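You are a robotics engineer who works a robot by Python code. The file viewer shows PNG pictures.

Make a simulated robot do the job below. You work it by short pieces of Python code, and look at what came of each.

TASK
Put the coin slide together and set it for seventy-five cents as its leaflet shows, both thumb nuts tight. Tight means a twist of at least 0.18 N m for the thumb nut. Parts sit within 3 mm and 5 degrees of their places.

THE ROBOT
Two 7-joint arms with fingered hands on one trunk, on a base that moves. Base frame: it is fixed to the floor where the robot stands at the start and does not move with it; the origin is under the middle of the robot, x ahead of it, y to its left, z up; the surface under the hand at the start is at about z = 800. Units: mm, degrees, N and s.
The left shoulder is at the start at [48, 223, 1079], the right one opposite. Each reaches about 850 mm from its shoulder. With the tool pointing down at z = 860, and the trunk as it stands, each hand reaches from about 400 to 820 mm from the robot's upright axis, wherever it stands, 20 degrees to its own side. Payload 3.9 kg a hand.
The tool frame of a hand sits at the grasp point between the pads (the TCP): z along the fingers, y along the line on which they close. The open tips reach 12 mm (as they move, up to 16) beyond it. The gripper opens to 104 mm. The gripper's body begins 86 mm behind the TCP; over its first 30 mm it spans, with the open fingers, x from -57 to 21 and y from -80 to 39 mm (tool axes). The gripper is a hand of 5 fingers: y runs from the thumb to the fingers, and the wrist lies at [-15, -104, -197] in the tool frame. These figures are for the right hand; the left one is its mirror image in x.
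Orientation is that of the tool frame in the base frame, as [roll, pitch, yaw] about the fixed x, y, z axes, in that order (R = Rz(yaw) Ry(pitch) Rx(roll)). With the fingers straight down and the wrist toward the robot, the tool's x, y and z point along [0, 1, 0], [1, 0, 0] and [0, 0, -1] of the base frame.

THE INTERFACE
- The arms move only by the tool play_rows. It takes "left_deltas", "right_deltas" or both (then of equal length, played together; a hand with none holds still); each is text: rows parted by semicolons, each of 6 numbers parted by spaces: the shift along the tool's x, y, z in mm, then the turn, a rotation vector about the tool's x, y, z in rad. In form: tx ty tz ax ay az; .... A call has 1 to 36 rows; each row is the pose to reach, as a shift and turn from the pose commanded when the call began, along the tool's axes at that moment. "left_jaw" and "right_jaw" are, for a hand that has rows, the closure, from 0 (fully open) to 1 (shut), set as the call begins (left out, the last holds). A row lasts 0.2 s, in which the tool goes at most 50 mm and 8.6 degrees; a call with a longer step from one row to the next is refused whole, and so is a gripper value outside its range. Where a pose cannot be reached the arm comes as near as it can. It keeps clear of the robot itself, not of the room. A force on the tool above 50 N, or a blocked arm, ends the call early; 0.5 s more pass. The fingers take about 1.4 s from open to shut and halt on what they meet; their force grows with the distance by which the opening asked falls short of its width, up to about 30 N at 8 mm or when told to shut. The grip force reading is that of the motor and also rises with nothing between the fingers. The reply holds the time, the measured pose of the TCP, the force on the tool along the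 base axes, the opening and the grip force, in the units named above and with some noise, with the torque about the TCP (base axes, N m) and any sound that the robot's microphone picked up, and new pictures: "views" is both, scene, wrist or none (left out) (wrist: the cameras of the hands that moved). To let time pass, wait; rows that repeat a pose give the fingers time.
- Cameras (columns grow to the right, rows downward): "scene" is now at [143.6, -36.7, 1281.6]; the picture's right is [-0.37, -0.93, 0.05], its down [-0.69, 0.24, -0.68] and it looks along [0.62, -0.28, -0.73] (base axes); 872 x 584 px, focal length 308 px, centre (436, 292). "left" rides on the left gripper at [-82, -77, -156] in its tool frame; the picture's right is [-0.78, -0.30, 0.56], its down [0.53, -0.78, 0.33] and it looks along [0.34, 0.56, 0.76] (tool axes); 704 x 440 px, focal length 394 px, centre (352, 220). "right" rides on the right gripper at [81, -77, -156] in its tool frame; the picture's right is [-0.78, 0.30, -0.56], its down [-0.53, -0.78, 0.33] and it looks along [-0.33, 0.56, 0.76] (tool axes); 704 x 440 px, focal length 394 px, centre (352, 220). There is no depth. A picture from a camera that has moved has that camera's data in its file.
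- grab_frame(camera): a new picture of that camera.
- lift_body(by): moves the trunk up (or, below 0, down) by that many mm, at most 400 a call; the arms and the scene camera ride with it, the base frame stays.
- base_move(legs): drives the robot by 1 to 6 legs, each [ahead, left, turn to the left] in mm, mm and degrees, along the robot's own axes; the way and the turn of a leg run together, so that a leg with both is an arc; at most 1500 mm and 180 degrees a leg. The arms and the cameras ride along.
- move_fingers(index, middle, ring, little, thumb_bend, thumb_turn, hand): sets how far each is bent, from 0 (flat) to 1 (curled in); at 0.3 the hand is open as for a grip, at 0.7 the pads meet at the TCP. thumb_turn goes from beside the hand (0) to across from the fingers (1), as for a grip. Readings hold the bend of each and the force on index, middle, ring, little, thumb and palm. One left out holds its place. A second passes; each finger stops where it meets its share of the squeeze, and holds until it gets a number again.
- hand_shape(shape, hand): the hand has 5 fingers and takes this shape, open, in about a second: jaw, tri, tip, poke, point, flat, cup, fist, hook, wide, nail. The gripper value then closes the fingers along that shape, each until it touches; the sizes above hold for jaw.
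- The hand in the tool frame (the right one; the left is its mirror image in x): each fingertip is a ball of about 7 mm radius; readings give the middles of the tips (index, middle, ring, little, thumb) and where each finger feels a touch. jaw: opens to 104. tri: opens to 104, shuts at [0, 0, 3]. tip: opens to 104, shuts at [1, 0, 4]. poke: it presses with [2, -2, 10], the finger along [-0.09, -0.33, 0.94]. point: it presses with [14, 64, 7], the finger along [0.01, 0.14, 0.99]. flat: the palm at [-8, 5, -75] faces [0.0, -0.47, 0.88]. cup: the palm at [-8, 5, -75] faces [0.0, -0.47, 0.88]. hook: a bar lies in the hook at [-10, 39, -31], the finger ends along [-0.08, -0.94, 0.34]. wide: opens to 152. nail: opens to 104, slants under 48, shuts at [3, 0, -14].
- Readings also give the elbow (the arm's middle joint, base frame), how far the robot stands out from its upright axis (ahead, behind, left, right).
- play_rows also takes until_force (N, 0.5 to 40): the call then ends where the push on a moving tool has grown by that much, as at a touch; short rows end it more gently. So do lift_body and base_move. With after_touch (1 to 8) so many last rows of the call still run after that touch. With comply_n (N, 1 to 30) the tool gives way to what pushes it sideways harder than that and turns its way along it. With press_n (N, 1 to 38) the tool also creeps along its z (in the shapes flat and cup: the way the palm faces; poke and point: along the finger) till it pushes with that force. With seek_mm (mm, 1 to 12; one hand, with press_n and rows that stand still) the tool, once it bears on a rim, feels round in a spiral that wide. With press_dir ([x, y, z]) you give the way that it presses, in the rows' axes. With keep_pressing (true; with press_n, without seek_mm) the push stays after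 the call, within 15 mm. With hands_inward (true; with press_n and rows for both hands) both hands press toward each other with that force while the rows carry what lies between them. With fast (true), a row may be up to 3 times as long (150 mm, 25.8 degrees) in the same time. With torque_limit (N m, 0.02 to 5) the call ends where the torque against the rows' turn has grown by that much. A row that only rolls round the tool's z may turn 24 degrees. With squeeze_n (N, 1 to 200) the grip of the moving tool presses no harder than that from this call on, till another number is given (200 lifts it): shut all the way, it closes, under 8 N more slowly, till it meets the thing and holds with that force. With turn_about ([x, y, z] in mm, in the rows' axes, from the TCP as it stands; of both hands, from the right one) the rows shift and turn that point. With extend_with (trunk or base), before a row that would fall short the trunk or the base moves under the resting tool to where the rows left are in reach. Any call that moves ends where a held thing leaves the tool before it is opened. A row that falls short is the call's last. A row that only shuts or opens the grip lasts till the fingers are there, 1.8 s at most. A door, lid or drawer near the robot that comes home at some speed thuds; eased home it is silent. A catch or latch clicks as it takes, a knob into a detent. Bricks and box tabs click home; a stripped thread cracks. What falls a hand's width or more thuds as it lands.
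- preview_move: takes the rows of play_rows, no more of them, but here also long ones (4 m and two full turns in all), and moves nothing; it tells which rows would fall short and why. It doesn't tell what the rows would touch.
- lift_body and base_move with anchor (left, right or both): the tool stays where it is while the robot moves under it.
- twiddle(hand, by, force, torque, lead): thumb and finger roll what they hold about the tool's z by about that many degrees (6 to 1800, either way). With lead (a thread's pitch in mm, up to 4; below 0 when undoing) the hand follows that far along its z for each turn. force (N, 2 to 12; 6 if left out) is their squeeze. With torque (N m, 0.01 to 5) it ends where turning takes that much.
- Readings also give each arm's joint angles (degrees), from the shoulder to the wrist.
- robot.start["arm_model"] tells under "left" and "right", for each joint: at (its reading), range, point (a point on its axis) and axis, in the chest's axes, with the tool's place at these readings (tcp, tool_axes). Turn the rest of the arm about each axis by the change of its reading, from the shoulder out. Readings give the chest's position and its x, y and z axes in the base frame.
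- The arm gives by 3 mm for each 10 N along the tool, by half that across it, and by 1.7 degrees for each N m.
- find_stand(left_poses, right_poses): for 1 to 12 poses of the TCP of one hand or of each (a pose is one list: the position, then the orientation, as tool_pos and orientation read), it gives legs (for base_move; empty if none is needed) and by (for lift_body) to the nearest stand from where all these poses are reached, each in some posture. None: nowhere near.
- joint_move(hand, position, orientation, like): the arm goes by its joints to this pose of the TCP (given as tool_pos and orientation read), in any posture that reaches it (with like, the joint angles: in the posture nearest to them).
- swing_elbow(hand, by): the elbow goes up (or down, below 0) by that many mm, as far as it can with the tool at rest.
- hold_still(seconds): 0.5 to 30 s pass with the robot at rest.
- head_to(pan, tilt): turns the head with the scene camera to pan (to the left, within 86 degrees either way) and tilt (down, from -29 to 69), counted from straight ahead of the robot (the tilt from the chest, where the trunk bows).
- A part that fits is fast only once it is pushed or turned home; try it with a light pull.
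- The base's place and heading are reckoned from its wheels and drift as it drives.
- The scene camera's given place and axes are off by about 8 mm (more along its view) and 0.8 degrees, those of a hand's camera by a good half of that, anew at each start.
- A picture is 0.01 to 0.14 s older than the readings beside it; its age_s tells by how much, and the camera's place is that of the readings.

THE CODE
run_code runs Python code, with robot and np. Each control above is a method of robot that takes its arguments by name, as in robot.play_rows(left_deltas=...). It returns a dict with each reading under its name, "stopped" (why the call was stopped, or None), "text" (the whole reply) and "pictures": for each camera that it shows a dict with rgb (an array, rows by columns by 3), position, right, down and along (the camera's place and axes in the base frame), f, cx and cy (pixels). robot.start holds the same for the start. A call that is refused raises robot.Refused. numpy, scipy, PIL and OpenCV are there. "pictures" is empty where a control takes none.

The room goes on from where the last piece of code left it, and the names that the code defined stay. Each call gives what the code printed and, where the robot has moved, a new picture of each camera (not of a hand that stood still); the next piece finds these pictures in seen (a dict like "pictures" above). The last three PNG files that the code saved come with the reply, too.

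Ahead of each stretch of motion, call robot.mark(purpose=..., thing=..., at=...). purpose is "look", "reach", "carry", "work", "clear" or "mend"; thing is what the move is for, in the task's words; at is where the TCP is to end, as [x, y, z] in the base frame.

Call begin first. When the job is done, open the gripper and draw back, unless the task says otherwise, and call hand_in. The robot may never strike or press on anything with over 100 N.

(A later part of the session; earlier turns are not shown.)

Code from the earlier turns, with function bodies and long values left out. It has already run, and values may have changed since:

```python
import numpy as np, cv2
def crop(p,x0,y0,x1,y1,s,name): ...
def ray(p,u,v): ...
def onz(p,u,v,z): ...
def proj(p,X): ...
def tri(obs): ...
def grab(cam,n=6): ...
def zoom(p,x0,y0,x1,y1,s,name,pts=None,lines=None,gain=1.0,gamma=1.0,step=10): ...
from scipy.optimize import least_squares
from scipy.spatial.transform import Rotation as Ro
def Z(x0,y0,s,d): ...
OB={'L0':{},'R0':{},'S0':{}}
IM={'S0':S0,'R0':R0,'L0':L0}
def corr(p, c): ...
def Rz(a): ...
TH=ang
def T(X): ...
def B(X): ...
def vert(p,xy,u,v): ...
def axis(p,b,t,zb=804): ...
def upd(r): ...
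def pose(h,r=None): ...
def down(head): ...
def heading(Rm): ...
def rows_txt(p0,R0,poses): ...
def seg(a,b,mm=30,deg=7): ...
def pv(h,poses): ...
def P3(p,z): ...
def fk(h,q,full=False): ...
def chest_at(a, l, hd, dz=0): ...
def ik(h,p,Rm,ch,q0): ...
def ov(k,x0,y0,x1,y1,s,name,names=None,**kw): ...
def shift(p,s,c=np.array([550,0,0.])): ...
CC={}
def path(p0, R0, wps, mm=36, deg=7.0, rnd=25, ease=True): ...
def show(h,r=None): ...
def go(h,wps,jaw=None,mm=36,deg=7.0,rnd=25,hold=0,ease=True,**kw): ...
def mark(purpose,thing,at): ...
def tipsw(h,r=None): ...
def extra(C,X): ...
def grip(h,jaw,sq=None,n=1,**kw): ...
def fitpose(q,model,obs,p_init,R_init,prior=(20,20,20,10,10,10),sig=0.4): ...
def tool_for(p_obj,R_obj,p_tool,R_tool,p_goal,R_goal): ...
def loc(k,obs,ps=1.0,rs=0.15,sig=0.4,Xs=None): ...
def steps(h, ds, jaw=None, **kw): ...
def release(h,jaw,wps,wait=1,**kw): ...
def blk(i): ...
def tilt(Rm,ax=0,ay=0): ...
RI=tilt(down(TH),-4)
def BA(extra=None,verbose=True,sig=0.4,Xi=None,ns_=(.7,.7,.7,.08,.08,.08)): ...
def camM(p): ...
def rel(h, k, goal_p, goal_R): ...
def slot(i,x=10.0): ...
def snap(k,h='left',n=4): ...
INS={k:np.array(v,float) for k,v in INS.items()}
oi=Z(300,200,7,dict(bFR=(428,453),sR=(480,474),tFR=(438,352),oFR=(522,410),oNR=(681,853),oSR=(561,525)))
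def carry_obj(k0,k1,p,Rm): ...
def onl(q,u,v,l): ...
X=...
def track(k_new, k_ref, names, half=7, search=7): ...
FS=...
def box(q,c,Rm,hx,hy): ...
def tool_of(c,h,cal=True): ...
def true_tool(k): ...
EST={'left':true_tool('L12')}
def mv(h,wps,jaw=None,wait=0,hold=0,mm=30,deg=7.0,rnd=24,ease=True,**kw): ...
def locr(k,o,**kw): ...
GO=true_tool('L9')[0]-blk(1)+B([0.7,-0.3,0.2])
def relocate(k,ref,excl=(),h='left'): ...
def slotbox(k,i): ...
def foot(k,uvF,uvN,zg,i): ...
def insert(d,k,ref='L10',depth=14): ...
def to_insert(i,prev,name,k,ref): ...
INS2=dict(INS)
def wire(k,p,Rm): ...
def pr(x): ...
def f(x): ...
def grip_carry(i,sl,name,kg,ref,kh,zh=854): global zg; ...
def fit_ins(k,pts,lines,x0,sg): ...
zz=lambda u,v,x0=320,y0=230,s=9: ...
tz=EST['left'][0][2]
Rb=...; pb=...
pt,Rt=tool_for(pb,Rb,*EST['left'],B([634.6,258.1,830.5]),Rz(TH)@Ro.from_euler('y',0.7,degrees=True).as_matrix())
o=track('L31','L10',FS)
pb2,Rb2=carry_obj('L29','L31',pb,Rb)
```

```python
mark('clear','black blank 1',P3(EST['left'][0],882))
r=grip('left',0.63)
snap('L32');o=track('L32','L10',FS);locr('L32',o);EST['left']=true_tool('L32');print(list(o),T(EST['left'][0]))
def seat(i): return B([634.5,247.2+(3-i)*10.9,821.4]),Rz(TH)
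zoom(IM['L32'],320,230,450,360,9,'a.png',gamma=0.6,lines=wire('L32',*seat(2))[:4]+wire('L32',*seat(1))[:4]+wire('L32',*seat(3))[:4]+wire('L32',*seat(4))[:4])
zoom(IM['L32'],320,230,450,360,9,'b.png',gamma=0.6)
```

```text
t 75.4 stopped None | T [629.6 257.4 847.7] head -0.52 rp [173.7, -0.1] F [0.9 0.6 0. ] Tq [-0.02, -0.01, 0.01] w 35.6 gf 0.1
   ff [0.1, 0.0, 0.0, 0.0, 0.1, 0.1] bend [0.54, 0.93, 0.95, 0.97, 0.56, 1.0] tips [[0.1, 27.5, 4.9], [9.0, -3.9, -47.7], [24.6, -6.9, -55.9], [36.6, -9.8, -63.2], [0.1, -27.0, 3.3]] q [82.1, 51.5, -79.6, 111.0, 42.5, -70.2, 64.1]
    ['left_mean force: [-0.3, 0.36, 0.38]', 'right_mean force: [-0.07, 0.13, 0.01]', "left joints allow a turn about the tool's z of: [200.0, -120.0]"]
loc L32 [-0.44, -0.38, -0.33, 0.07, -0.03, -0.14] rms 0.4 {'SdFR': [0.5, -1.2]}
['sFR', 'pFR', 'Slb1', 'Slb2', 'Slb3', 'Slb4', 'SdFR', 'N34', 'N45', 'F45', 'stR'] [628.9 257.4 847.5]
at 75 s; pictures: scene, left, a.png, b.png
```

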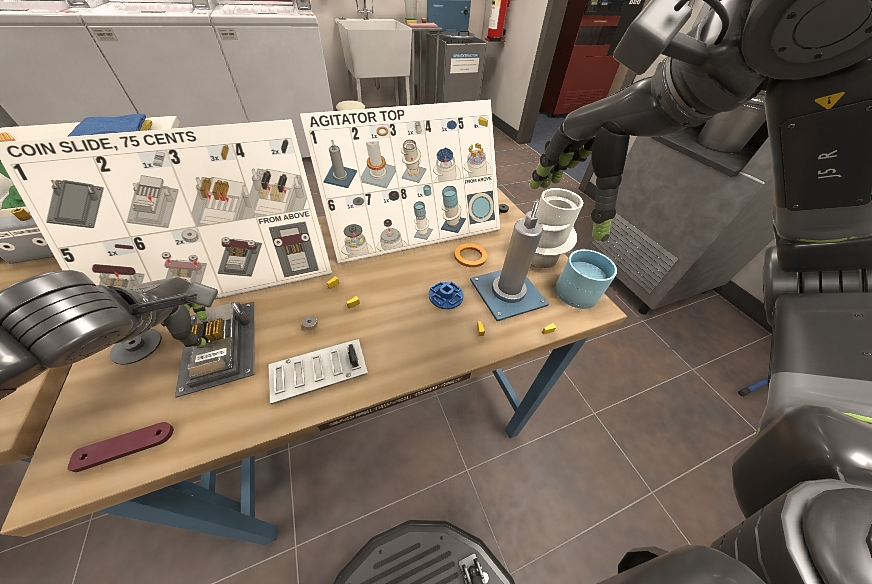

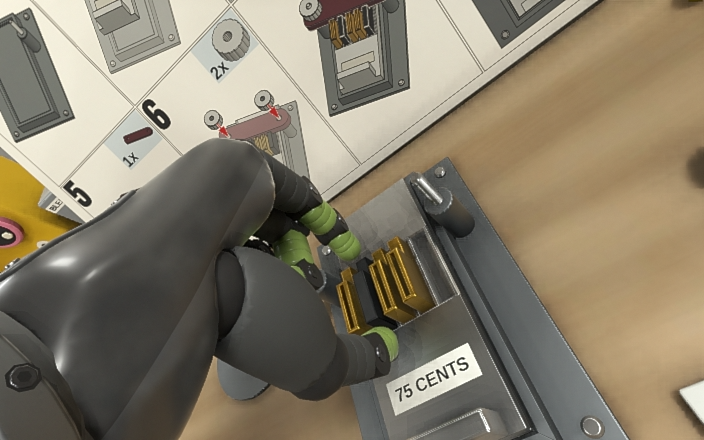

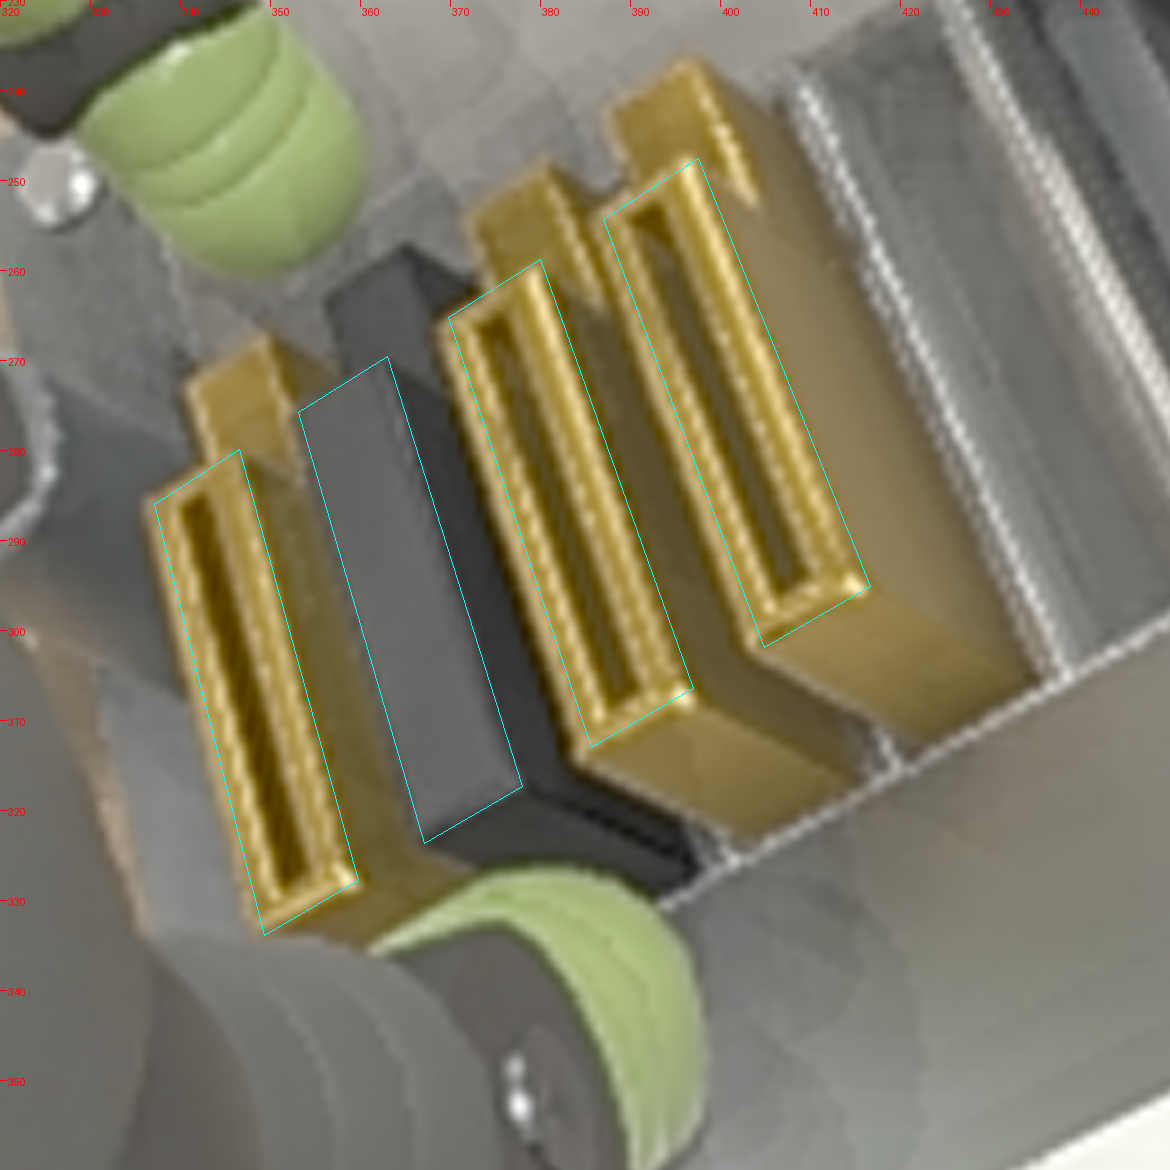

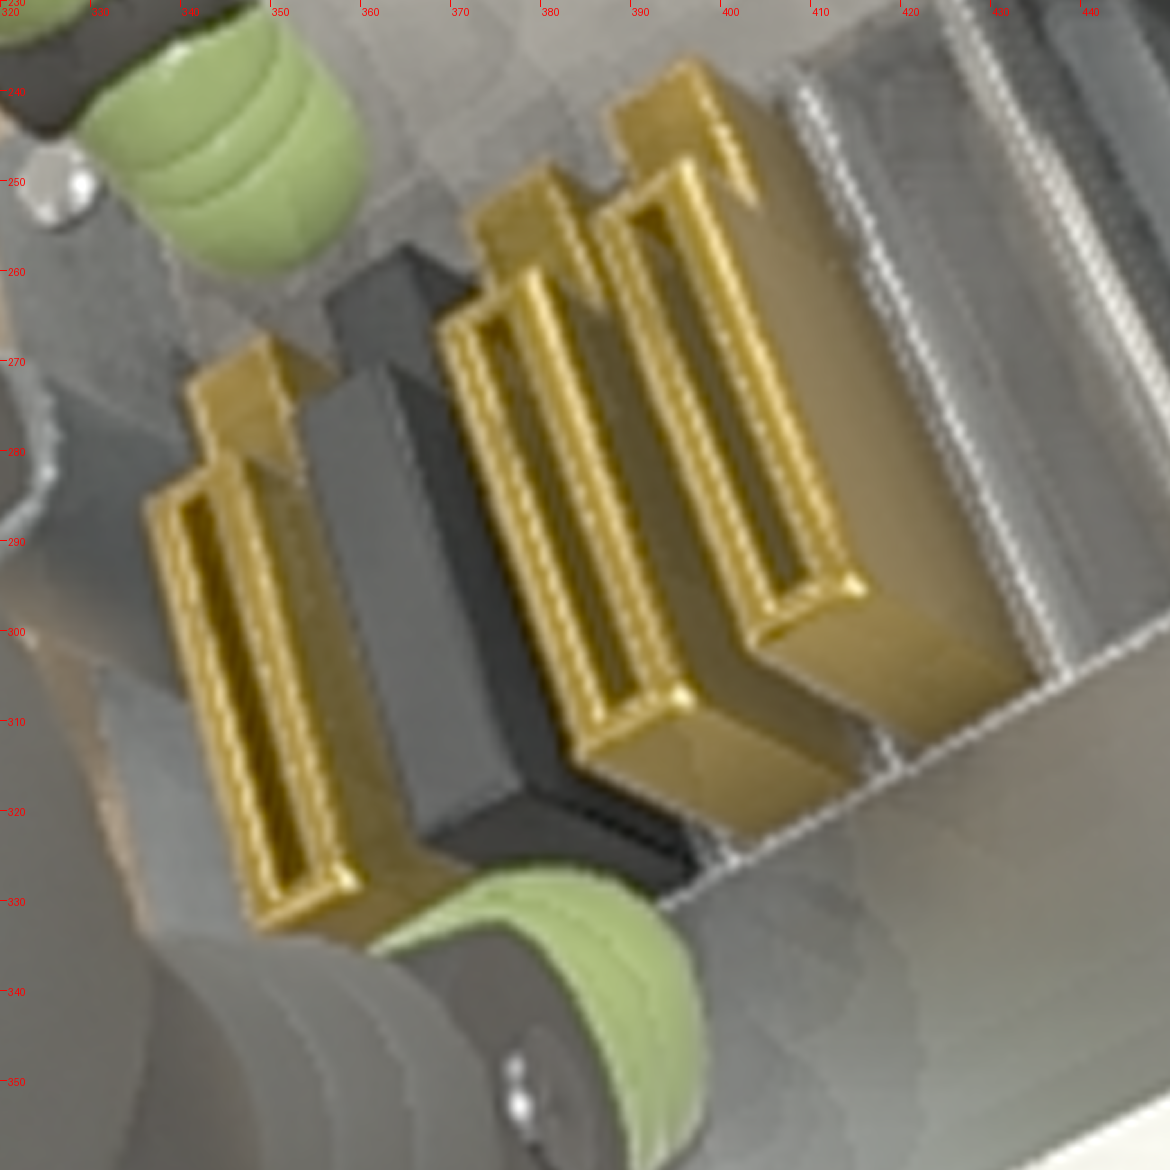

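```python
i=5;gp=blk(i)+GO;p0,R0_=EST['left']
mark('reach','black blank 2',gp)
mv('left',[(P3(p0,882),RI),(P3(gp,872),RI),(gp+[0,0,11],RI)])
snap('L33');o=track('L33','L25',['hFR','hNR','hs2','t5FL','t5FR','b5FL','b5NL','b5NR']);locr('L33',o);EST['left']=true_tool('L33');print(list(o),'rel',T(EST['left'][0]-blk(i)))
zoom(IM['L33'],320,220,480,380,7,'a.png',gamma=0.7,pts=proj(CC['L33'],np.array([X[n] for n in X if n[:2] in('b5','t5') or n[0]=='h'])))
```

```text
t 78.3 stopped None | T [511.2  31.4 842.6] head 0.07 rp [176.3, -0.2] F [-0.2 -1.2  0.4] Tq [-0.0, -0.01, -0.02] w 35.7 gf 0.2
   ff [0.0, 0.0, 0.0, 0.1, 0.0, 0.0] bend [0.54, 0.93, 0.95, 0.96, 0.56, 1.0] tips [[0.1, 27.5, 4.9], [9.0, -3.9, -47.7], [25.6, -7.5, -54.4], [36.2, -8.0, -62.3], [0.1, -27.0, 3.3]] q [83.3, 15.9, -86.0, 117.3, 37.0, -101.4, 93.7]
    ["left joints allow a turn about the tool's z of: [250.0, -80.0]"]
loc L33 [0.84, 0.64, -0.42, -0.01, 0.01, -0.04] rms 1.78 {'b5FL': [-0.3, -3.1], 'b5NL': [2.4, 4.7]}
loc L33 [0.56, 0.31, -0.15, -0.06, 0.07, 0.04] rms 0.94 {'b5FL': [-0.1, -2.8]}
loc L33 [0.61, 0.56, -0.04, -0.04, 0.06, -0.01] rms 0.35 {}
['hFR', 'hNR', 't5FL', 't5FR', 'b5FL', 'b5NL'] rel [ 1.9 -0.  12.9]
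at 78 s; pictures: scene, left, a.png
```

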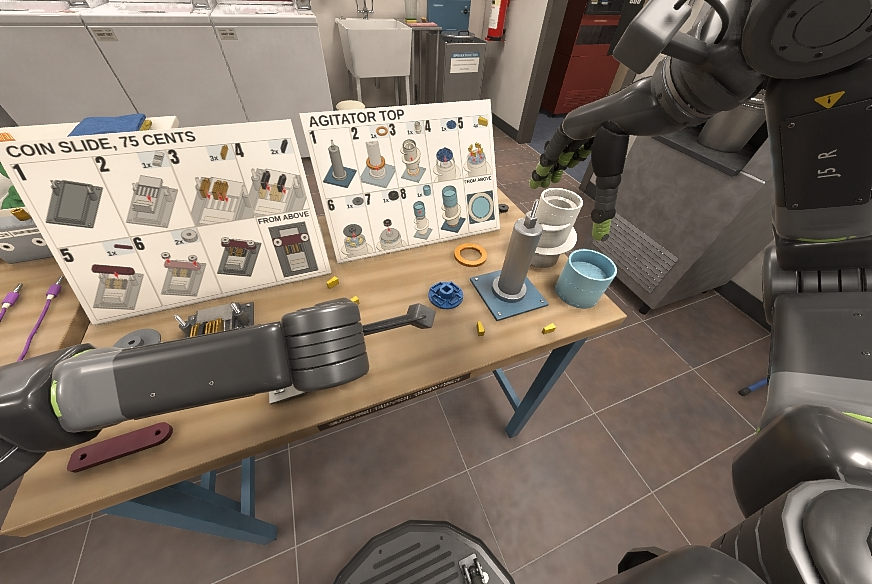

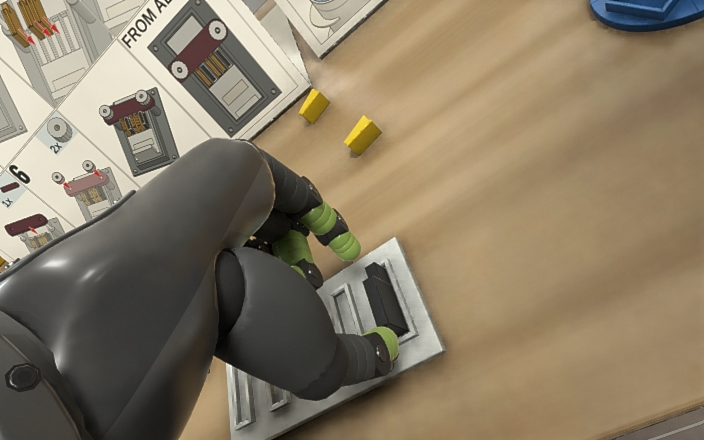

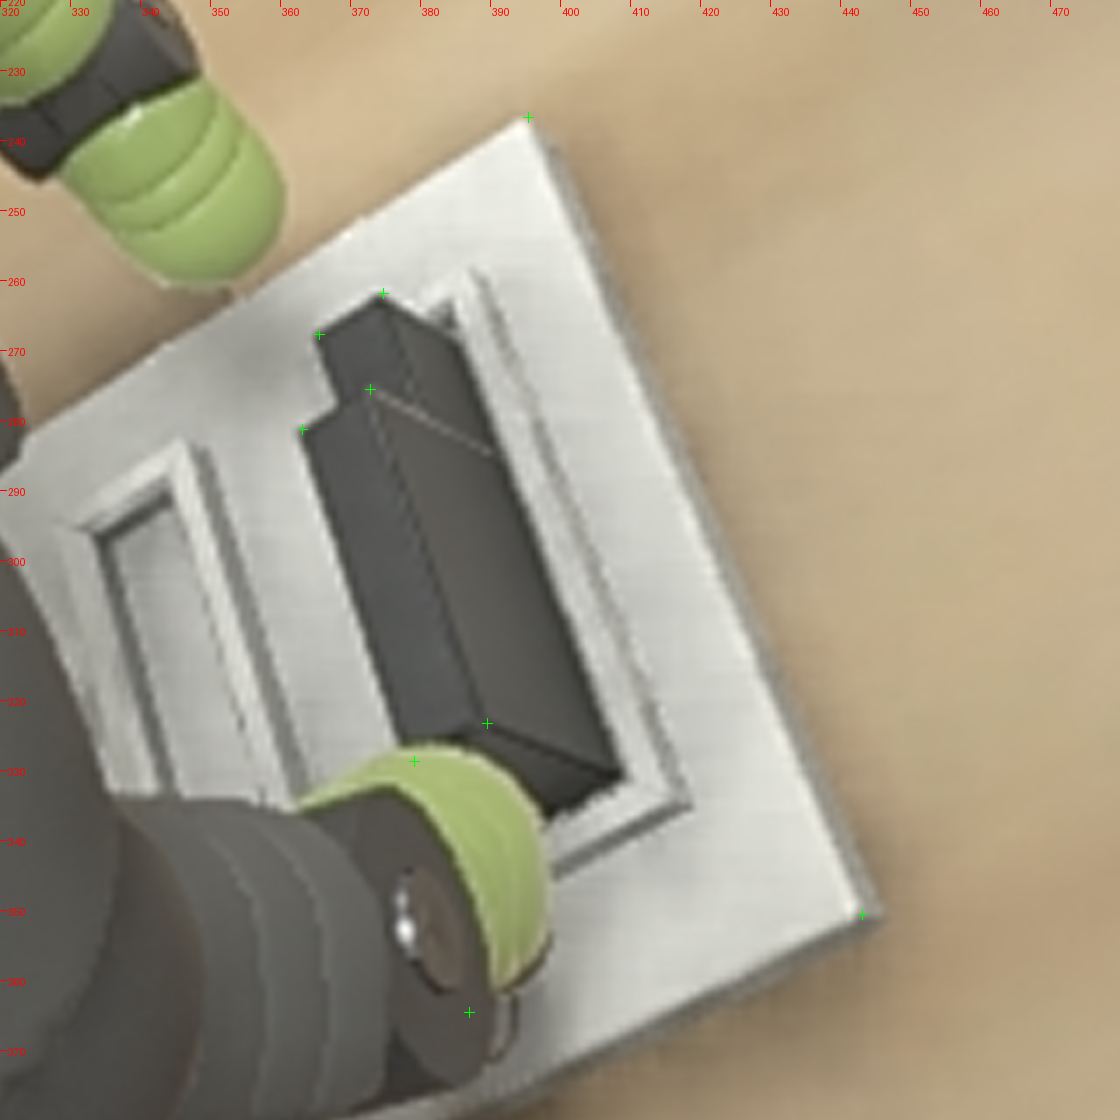

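```python
OB['L33']=Z(320,220,7,dict(hFR=(528,118),hNR=(862,915),t5FL=(314,336),t5FR=(382,294),b5FL=(299,434),b5FR=(372,390),b5NR=(490,727)))
locr('L33',OB['L33']);EST['left']=true_tool('L33');print('rel',T(EST['left'][0]-blk(5)))
r=mv('left',[(blk(5)+B([0.3,0.3,1.5]),RI)],mm=7)
snap('L34');o=track('L34','L33',['hFR','hNR','t5FR','b5FL','b5FR','b5NR']);locr('L34',o);EST['left']=true_tool('L34');print(list(o),'rel',T(EST['left'][0]-blk(5)))
zoom(IM['L34'],300,200,480,380,7,'a.png',gamma=0.7,pts=list(oi.values()))
```

```text
loc L33 [0.55, 0.4, 0.2, -0.05, 0.11, 0.05] rms 0.27 {}
rel [ 2.1 -0.  12.7]
t 79.2 stopped None | T [507.9  33.2 831.1] head -0.21 rp [175.9, 0.1] F [-0.1 -0.4  0.1] Tq [0.01, -0.0, 0.05] w 35.7 gf 0.0
   ff [0.1, 0.0, 0.0, 0.1, 0.0, 0.0] bend [0.54, 0.93, 0.95, 0.96, 0.56, 1.0] tips [[0.1, 27.5, 4.9], [9.0, -3.9, -47.7], [25.6, -7.5, -54.4], [36.2, -8.0, -62.3], [0.1, -27.0, 3.3]] q [82.1, 16.2, -87.2, 117.8, 34.9, -100.9, 94.4]
    ["left joints allow a turn about the tool's z of: [250.0, -80.0]"]
loc L34 [-0.06, -0.14, 0.87, -0.04, -0.11, 0.01] rms 1.64 {'b5NR': [3.4, -3.7]}
loc L34 [-0.47, 0.05, 0.22, -0.0, -0.06, 0.04] rms 0.32 {}
['hFR', 'hNR', 't5FR', 'b5FL', 'b5NR'] rel [-1.   0.6  2.3]
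at 79 s; pictures: scene, left, a.png
```

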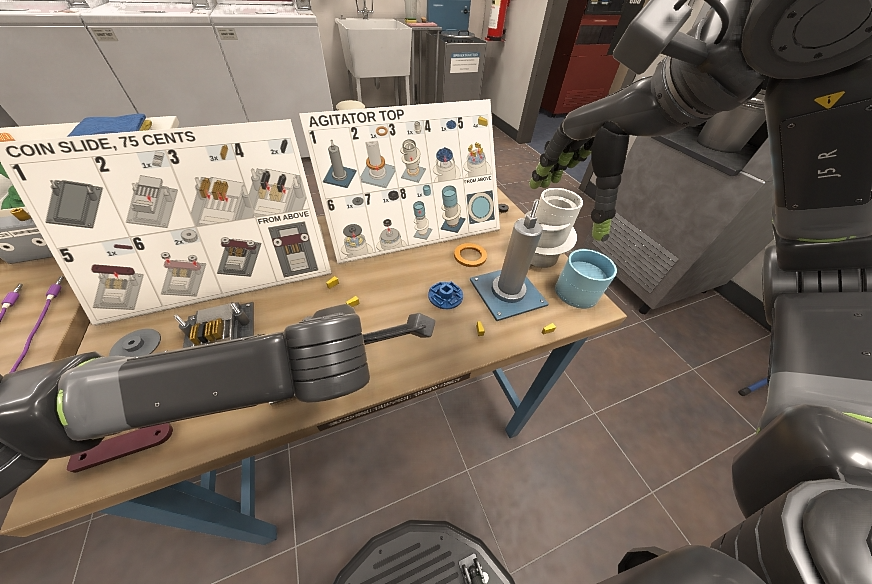

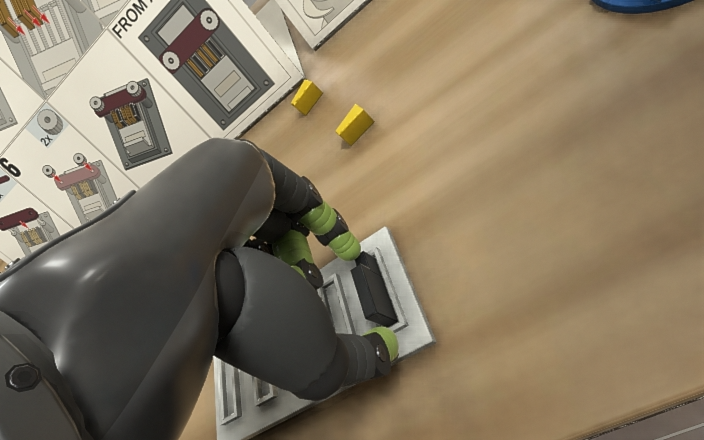

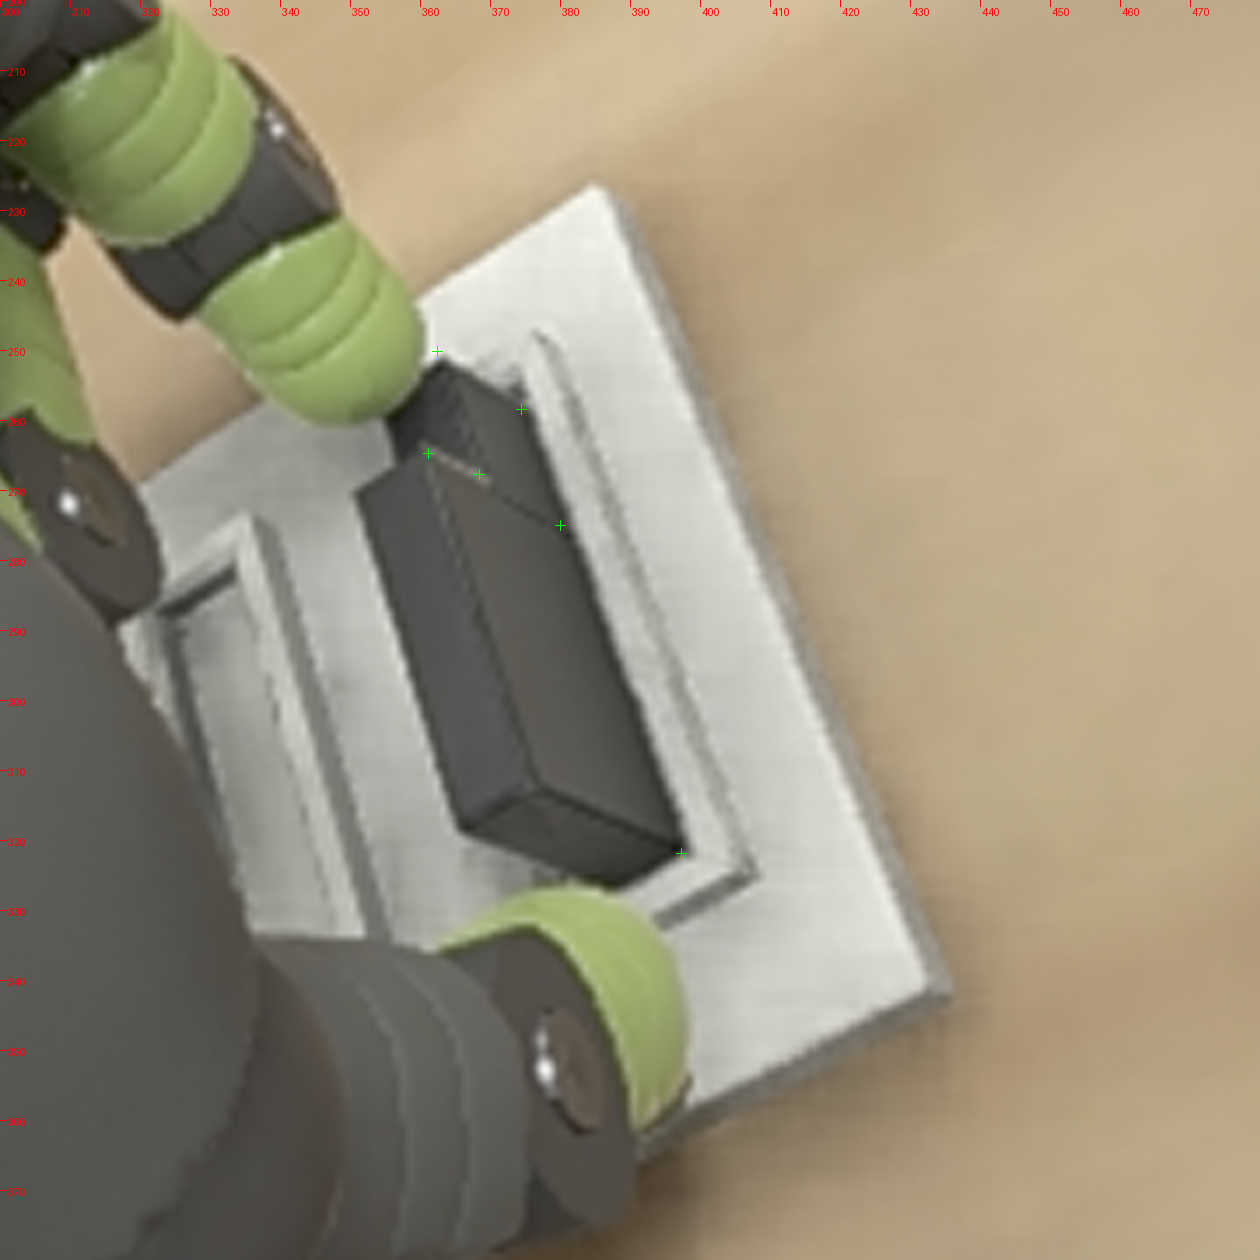

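```python
r=steps('left',[(0.7,-0.2,-0.8)])
r=grip('left',1.0,4)
snap('L35');o=track('L35','L33',['hFR','hNR']);zoom(IM['L35'],320,220,450,350,9,'b.png',gamma=0.6)
```

```text
t 79.9 stopped None | T [509.4  31.6 829.8] head -0.11 rp [175.8, 0.1] F [-0.  -0.2  0.5] Tq [-0.01, -0.04, 0.0] w 35.7 gf 0.0
   ff [0.0, 0.0, 0.0, 0.0, 0.1, 0.0] bend [0.54, 0.93, 0.95, 0.96, 0.56, 1.0] tips [[0.1, 27.5, 4.9], [9.0, -3.9, -47.7], [25.6, -7.5, -54.4], [36.2, -8.0, -62.3], [0.1, -27.0, 3.3]] q [82.0, 16.2, -87.3, 117.5, 34.8, -100.6, 94.3]
    ["left joints allow a turn about the tool's z of: [250.0, -80.0]"]
t 81.0 stopped None | T [509.5  31.7 830.3] head -0.11 rp [175.9, 0.1] F [-0.2  0.5  1.1] Tq [-0.01, -0.06, 0.02] w 22.7 gf 3.9
   ff [6.3, 0.0, 0.0, 0.0, 4.8, 0.0] bend [0.61, 0.96, 0.98, 0.99, 0.6, 1.0] tips [[-0.2, 17.7, 3.8], [8.1, -4.1, -51.9], [24.8, -7.1, -59.1], [36.7, -8.3, -65.8], [-0.4, -21.2, 3.4]] q [82.0, 16.2, -87.3, 117.6, 34.8, -100.7, 94.3]
    ['left_mean force: [0.26, -0.15, 1.0]', 'left_touch: [[-1.4, 14.7, 6.1], -, -, -, [-0.5, -14.5, 3.7]]', 'right_mean force: [-0.1, 0.13, 0.03]', "left joints allow a turn about the tool's z of: [250.0, -80.0]"]
at 81 s; pictures: scene, left, b.png
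```

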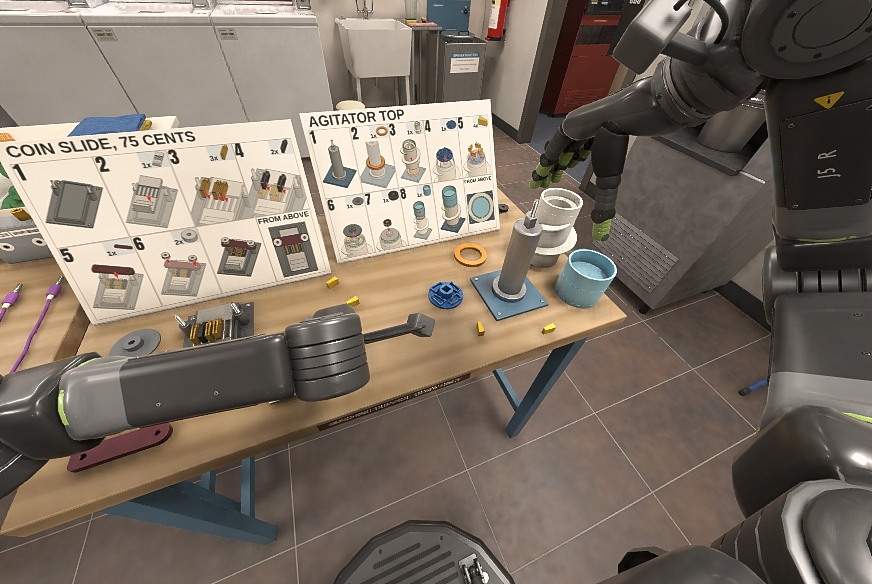

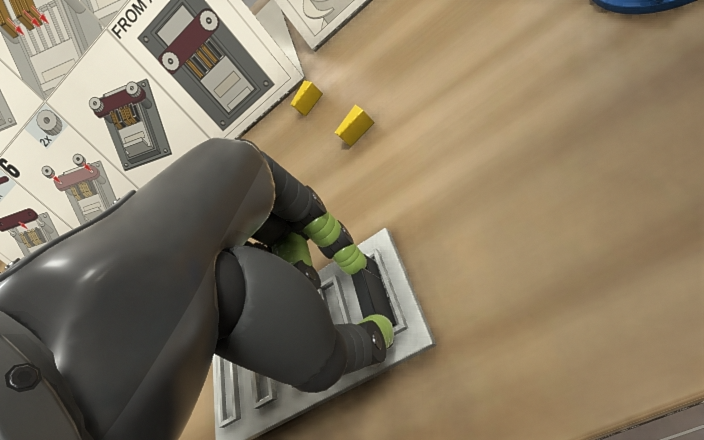

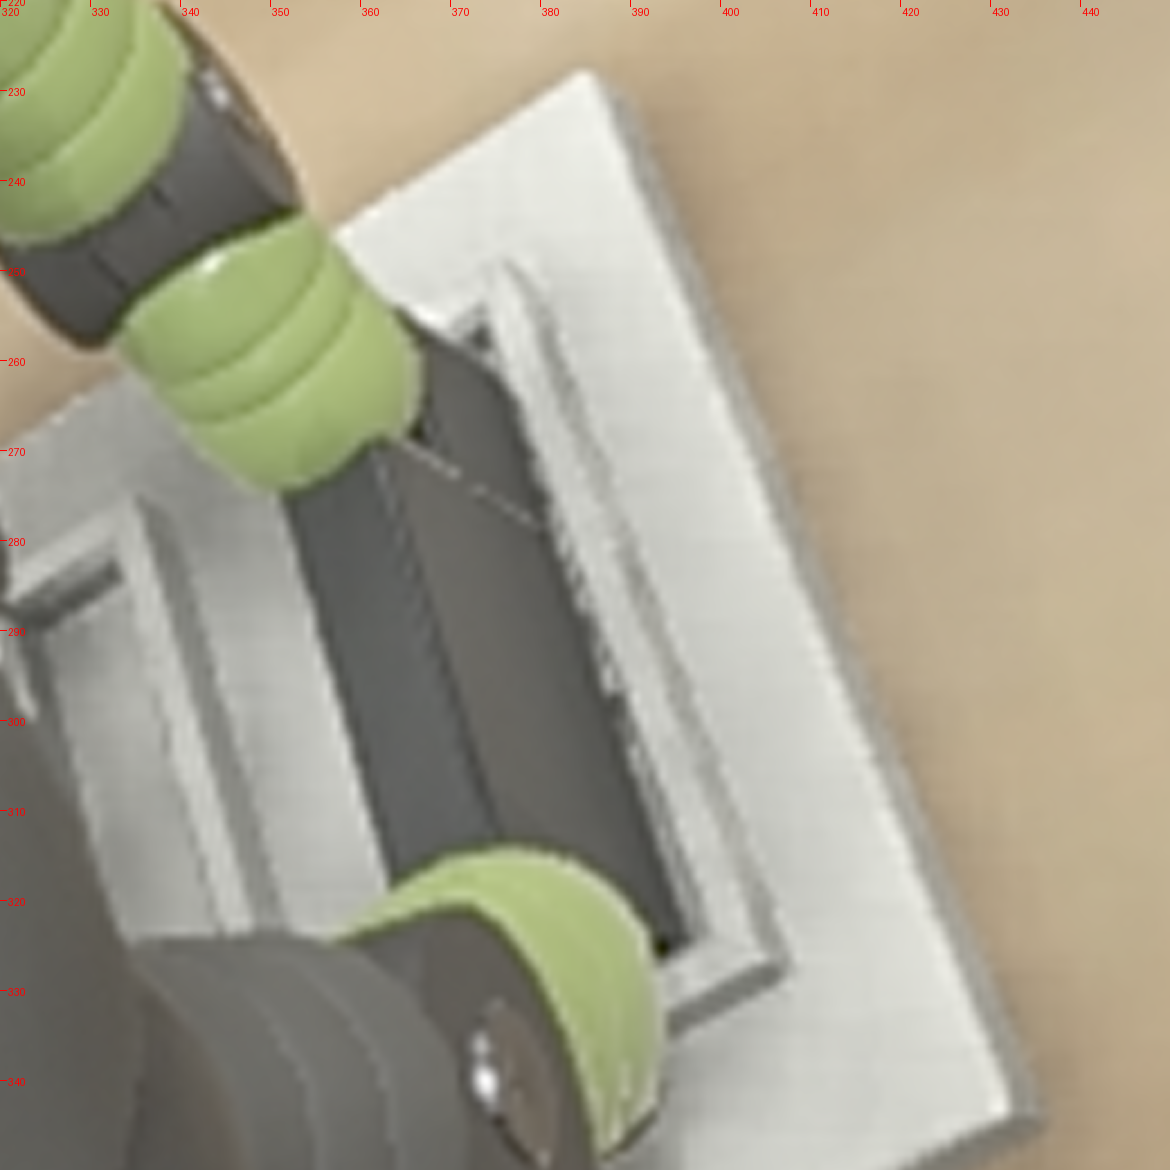

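```python
p0=blk(5)+B([-0.3,0.4,1.2]);EST['left']=(p0,EST['left'][1]);tg=B([629.8,225.4,855])
mark('carry','black blank 2',P3(tg,844.5))
mv('left',[(P3(p0,876),RI),(P3(tg,888),RI),(tg,RI)],mm=28)
snap('L36');o=track('L36','L10',FS);locr('L36',o);EST['left']=true_tool('L36');print(list(o),T(EST['left'][0]))
zoom(IM['L36'],320,230,450,360,9,'a.png',gamma=0.6,lines=[slotbox('L36',5)])
```

```text
t 83.9 stopped None | T [627.6 223.6 855.5] head -0.11 rp [176.0, 0.1] F [-0.3 -0.  -0.2] Tq [-0.02, 0.01, 0.01] w 21.6 gf 4.2
   ff [4.7, 0.0, 0.0, 0.0, 4.4, 0.1] bend [0.61, 0.98, 1.0, 1.0, 0.61, 1.0] tips [[-0.2, 17.7, 3.8], [9.3, -2.7, -54.9], [24.7, -5.3, -63.3], [36.9, -6.8, -68.1], [-0.4, -21.2, 3.4]] q [83.5, 46.1, -78.8, 109.7, 44.3, -75.3, 65.8]
    ['left_touch: [[0.1, 13.8, 5.4], -, -, -, [-0.3, -15.4, 3.9]]', "left joints allow a turn about the tool's z of: [200.0, -120.0]"]
loc L36 [0.03, -0.91, 0.62, -0.02, 0.02, -0.32] rms 0.97 {'SdFR': [1.4, 1.6], 'stR': [-2.8, -0.3]}
loc L36 [0.59, -0.63, 0.85, 0.04, -0.07, -0.19] rms 0.6 {'SdFR': [1.1, 1.5]}
loc L36 [0.57, -0.81, 0.43, 0.04, -0.11, -0.23] rms 0.19 {}
['sFR', 'pFR', 'Slb1', 'Slb2', 'Slb3', 'SdFR', 'stR'] [628.4 226.  853.8]
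at 84 s; pictures: scene, left, a.png
```

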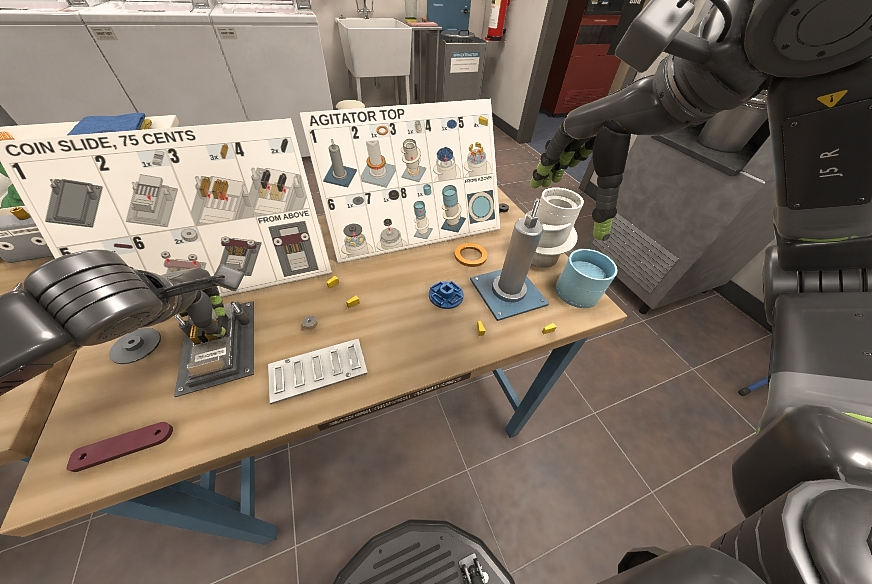

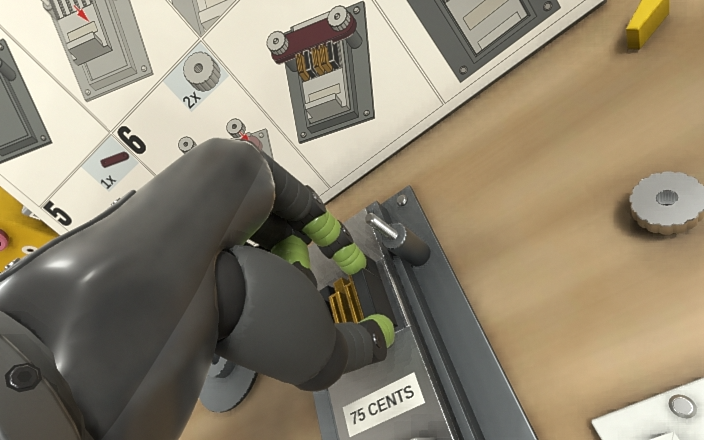

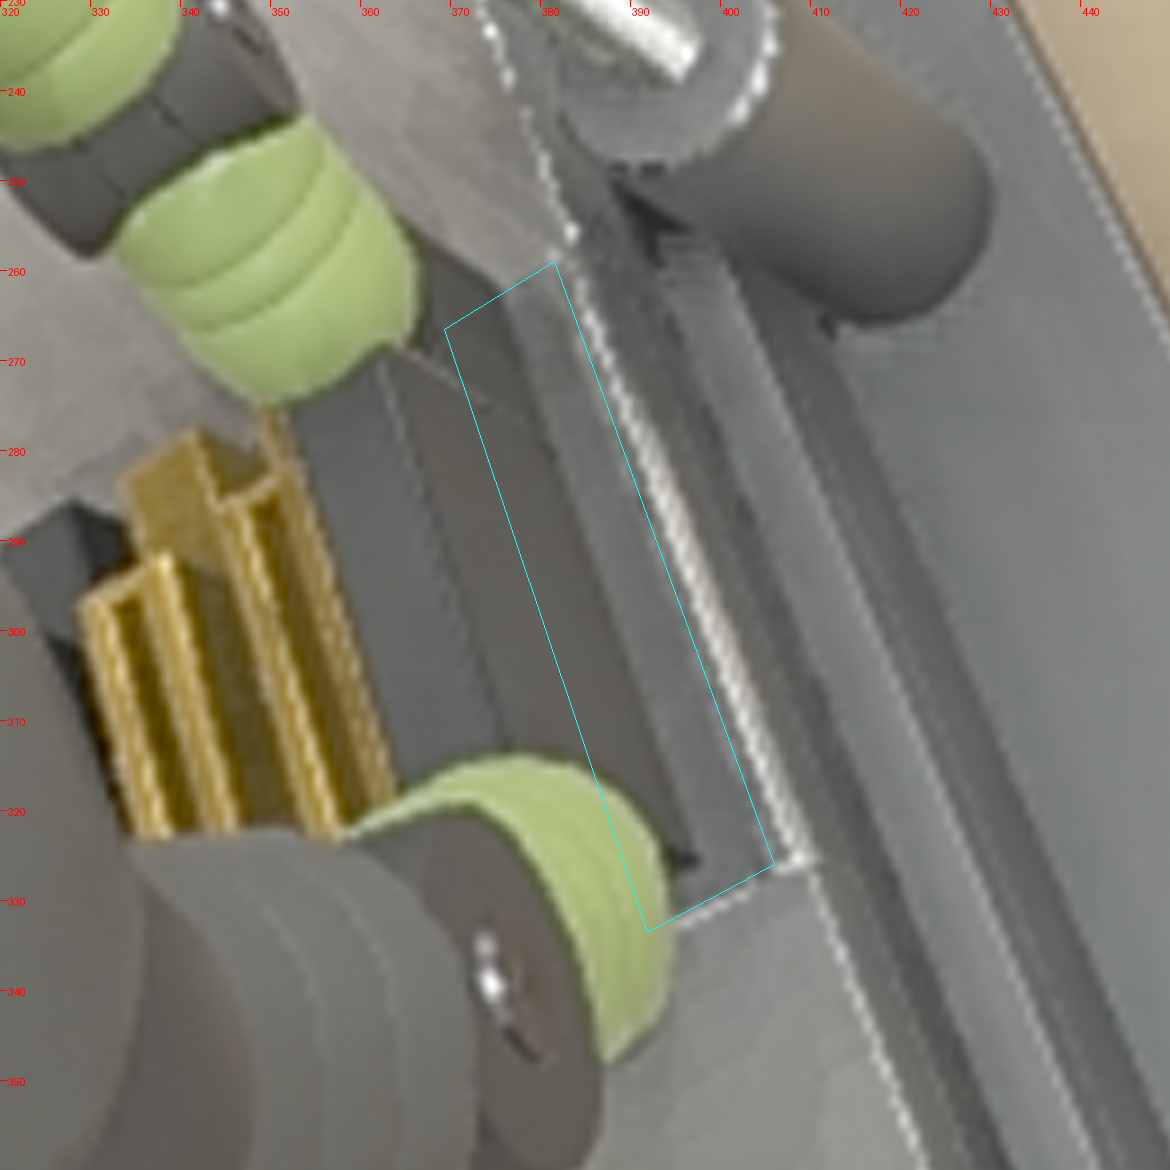

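```python
zoom(IM['L36'],575,370,704,440,8,'a.png')
zoom(IM['L36'],615,160,704,250,8,'b.png')
zoom(IM['L36'],330,175,450,255,9,'c.png',gamma=0.7)
```

```text
at 84 s; pictures: a.png, b.png, c.png
```

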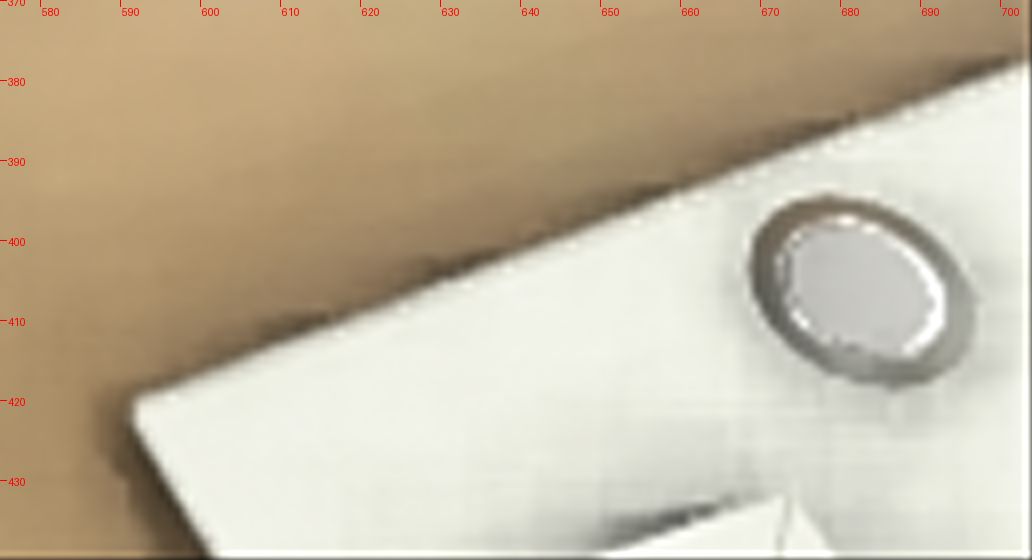

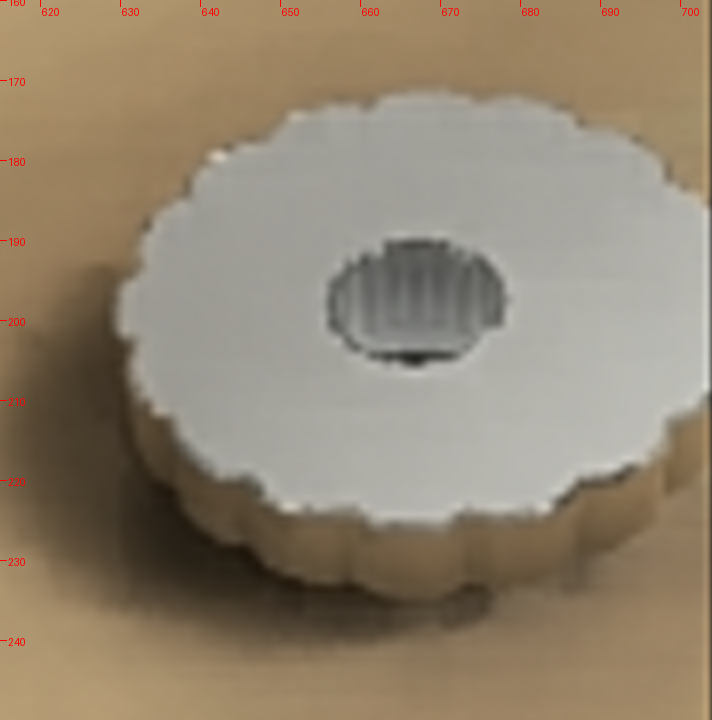

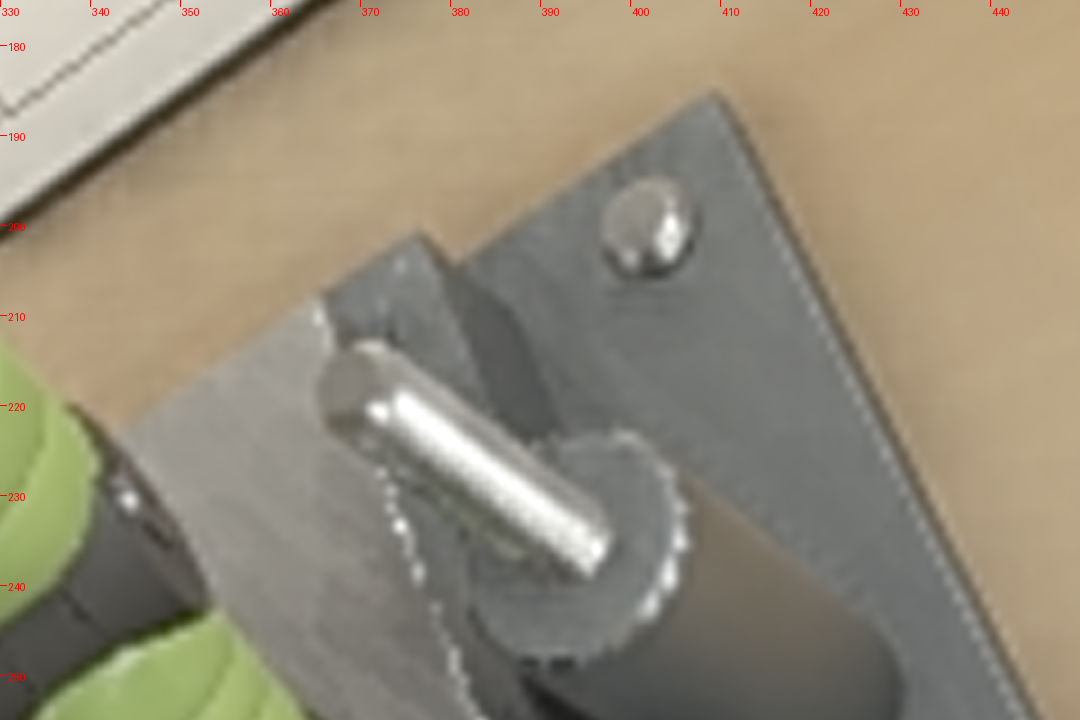

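```python
o={n:v for n,v in o.items() if n[:3]=='Slb'}
o.update(Z(575,370,8,dict(hFL=(125,404),hs1=(860,285))));o.update(Z(615,160,8,dict(nut1=(416,301))))
o.update(Z(330,175,9,dict(pFR=(714,90),sFR=(643,221),rFR=(419,230),SdFR=(319,296),stR=(355,387),poR=(579,546))))
OB['L36']=o
locr('L36',o);EST['left']=true_tool('L36');print(T(EST['left'][0]))
tz=EST['left'][0][2]
pb,Rb=fit_ins('L36',dict(oFR=zz(497,292),oNR=zz(702,860)),[(('bFR','bNR'),[zz(385,375),zz(507,745)]),(('bFL','bNL'),[zz(287,410),zz(398,780)]),(('tFR','oFR'),[zz(412,228)]),(('sR','oSR'),[zz(484,398)])],np.array([633,225.5,tz-23.0,0,0,0]),[5,5,0.6,5,4,4])
for n in ('oFR','oNR','bFR','bNR','bFL'): print(n,T(pb+Rb@INS[n]))
print('right wall',T(onz(CC['L36'],*zz(580,290),826.4)),T(onz(CC['L36'],*zz(790,850),826.4)))
zoom(IM['L36'],320,230,450,360,9,'a.png',gamma=0.6,lines=wire('L36',pb,Rb)+[slotbox('L36',5)])
```

```text
loc L36 [0.54, -0.74, 0.04, 0.09, -0.07, -0.06] rms 0.31 {}
[628.2 225.9 854.1]
pose [632.3 225.5 831.2   0.6   2.5   1.1] res [ 0.4 -0.7 -0.2 -0.3 -0.3  0.2 -0.3 -0.2  0.5  0.9 -0.1  0.   0.2  0.1
  0.6  0.3]
oFR [652.1 222.6 830.3]
oNR [612.6 221.9 832. ]
bFR [641.1 222.2 852.8]
bNR [613.5 221.7 854. ]
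bFL [641.  228.7 852.9]
right wall [652.9 219.9 826.4] [613.9 219.9 826.4]
at 84 s; pictures: a.png
```

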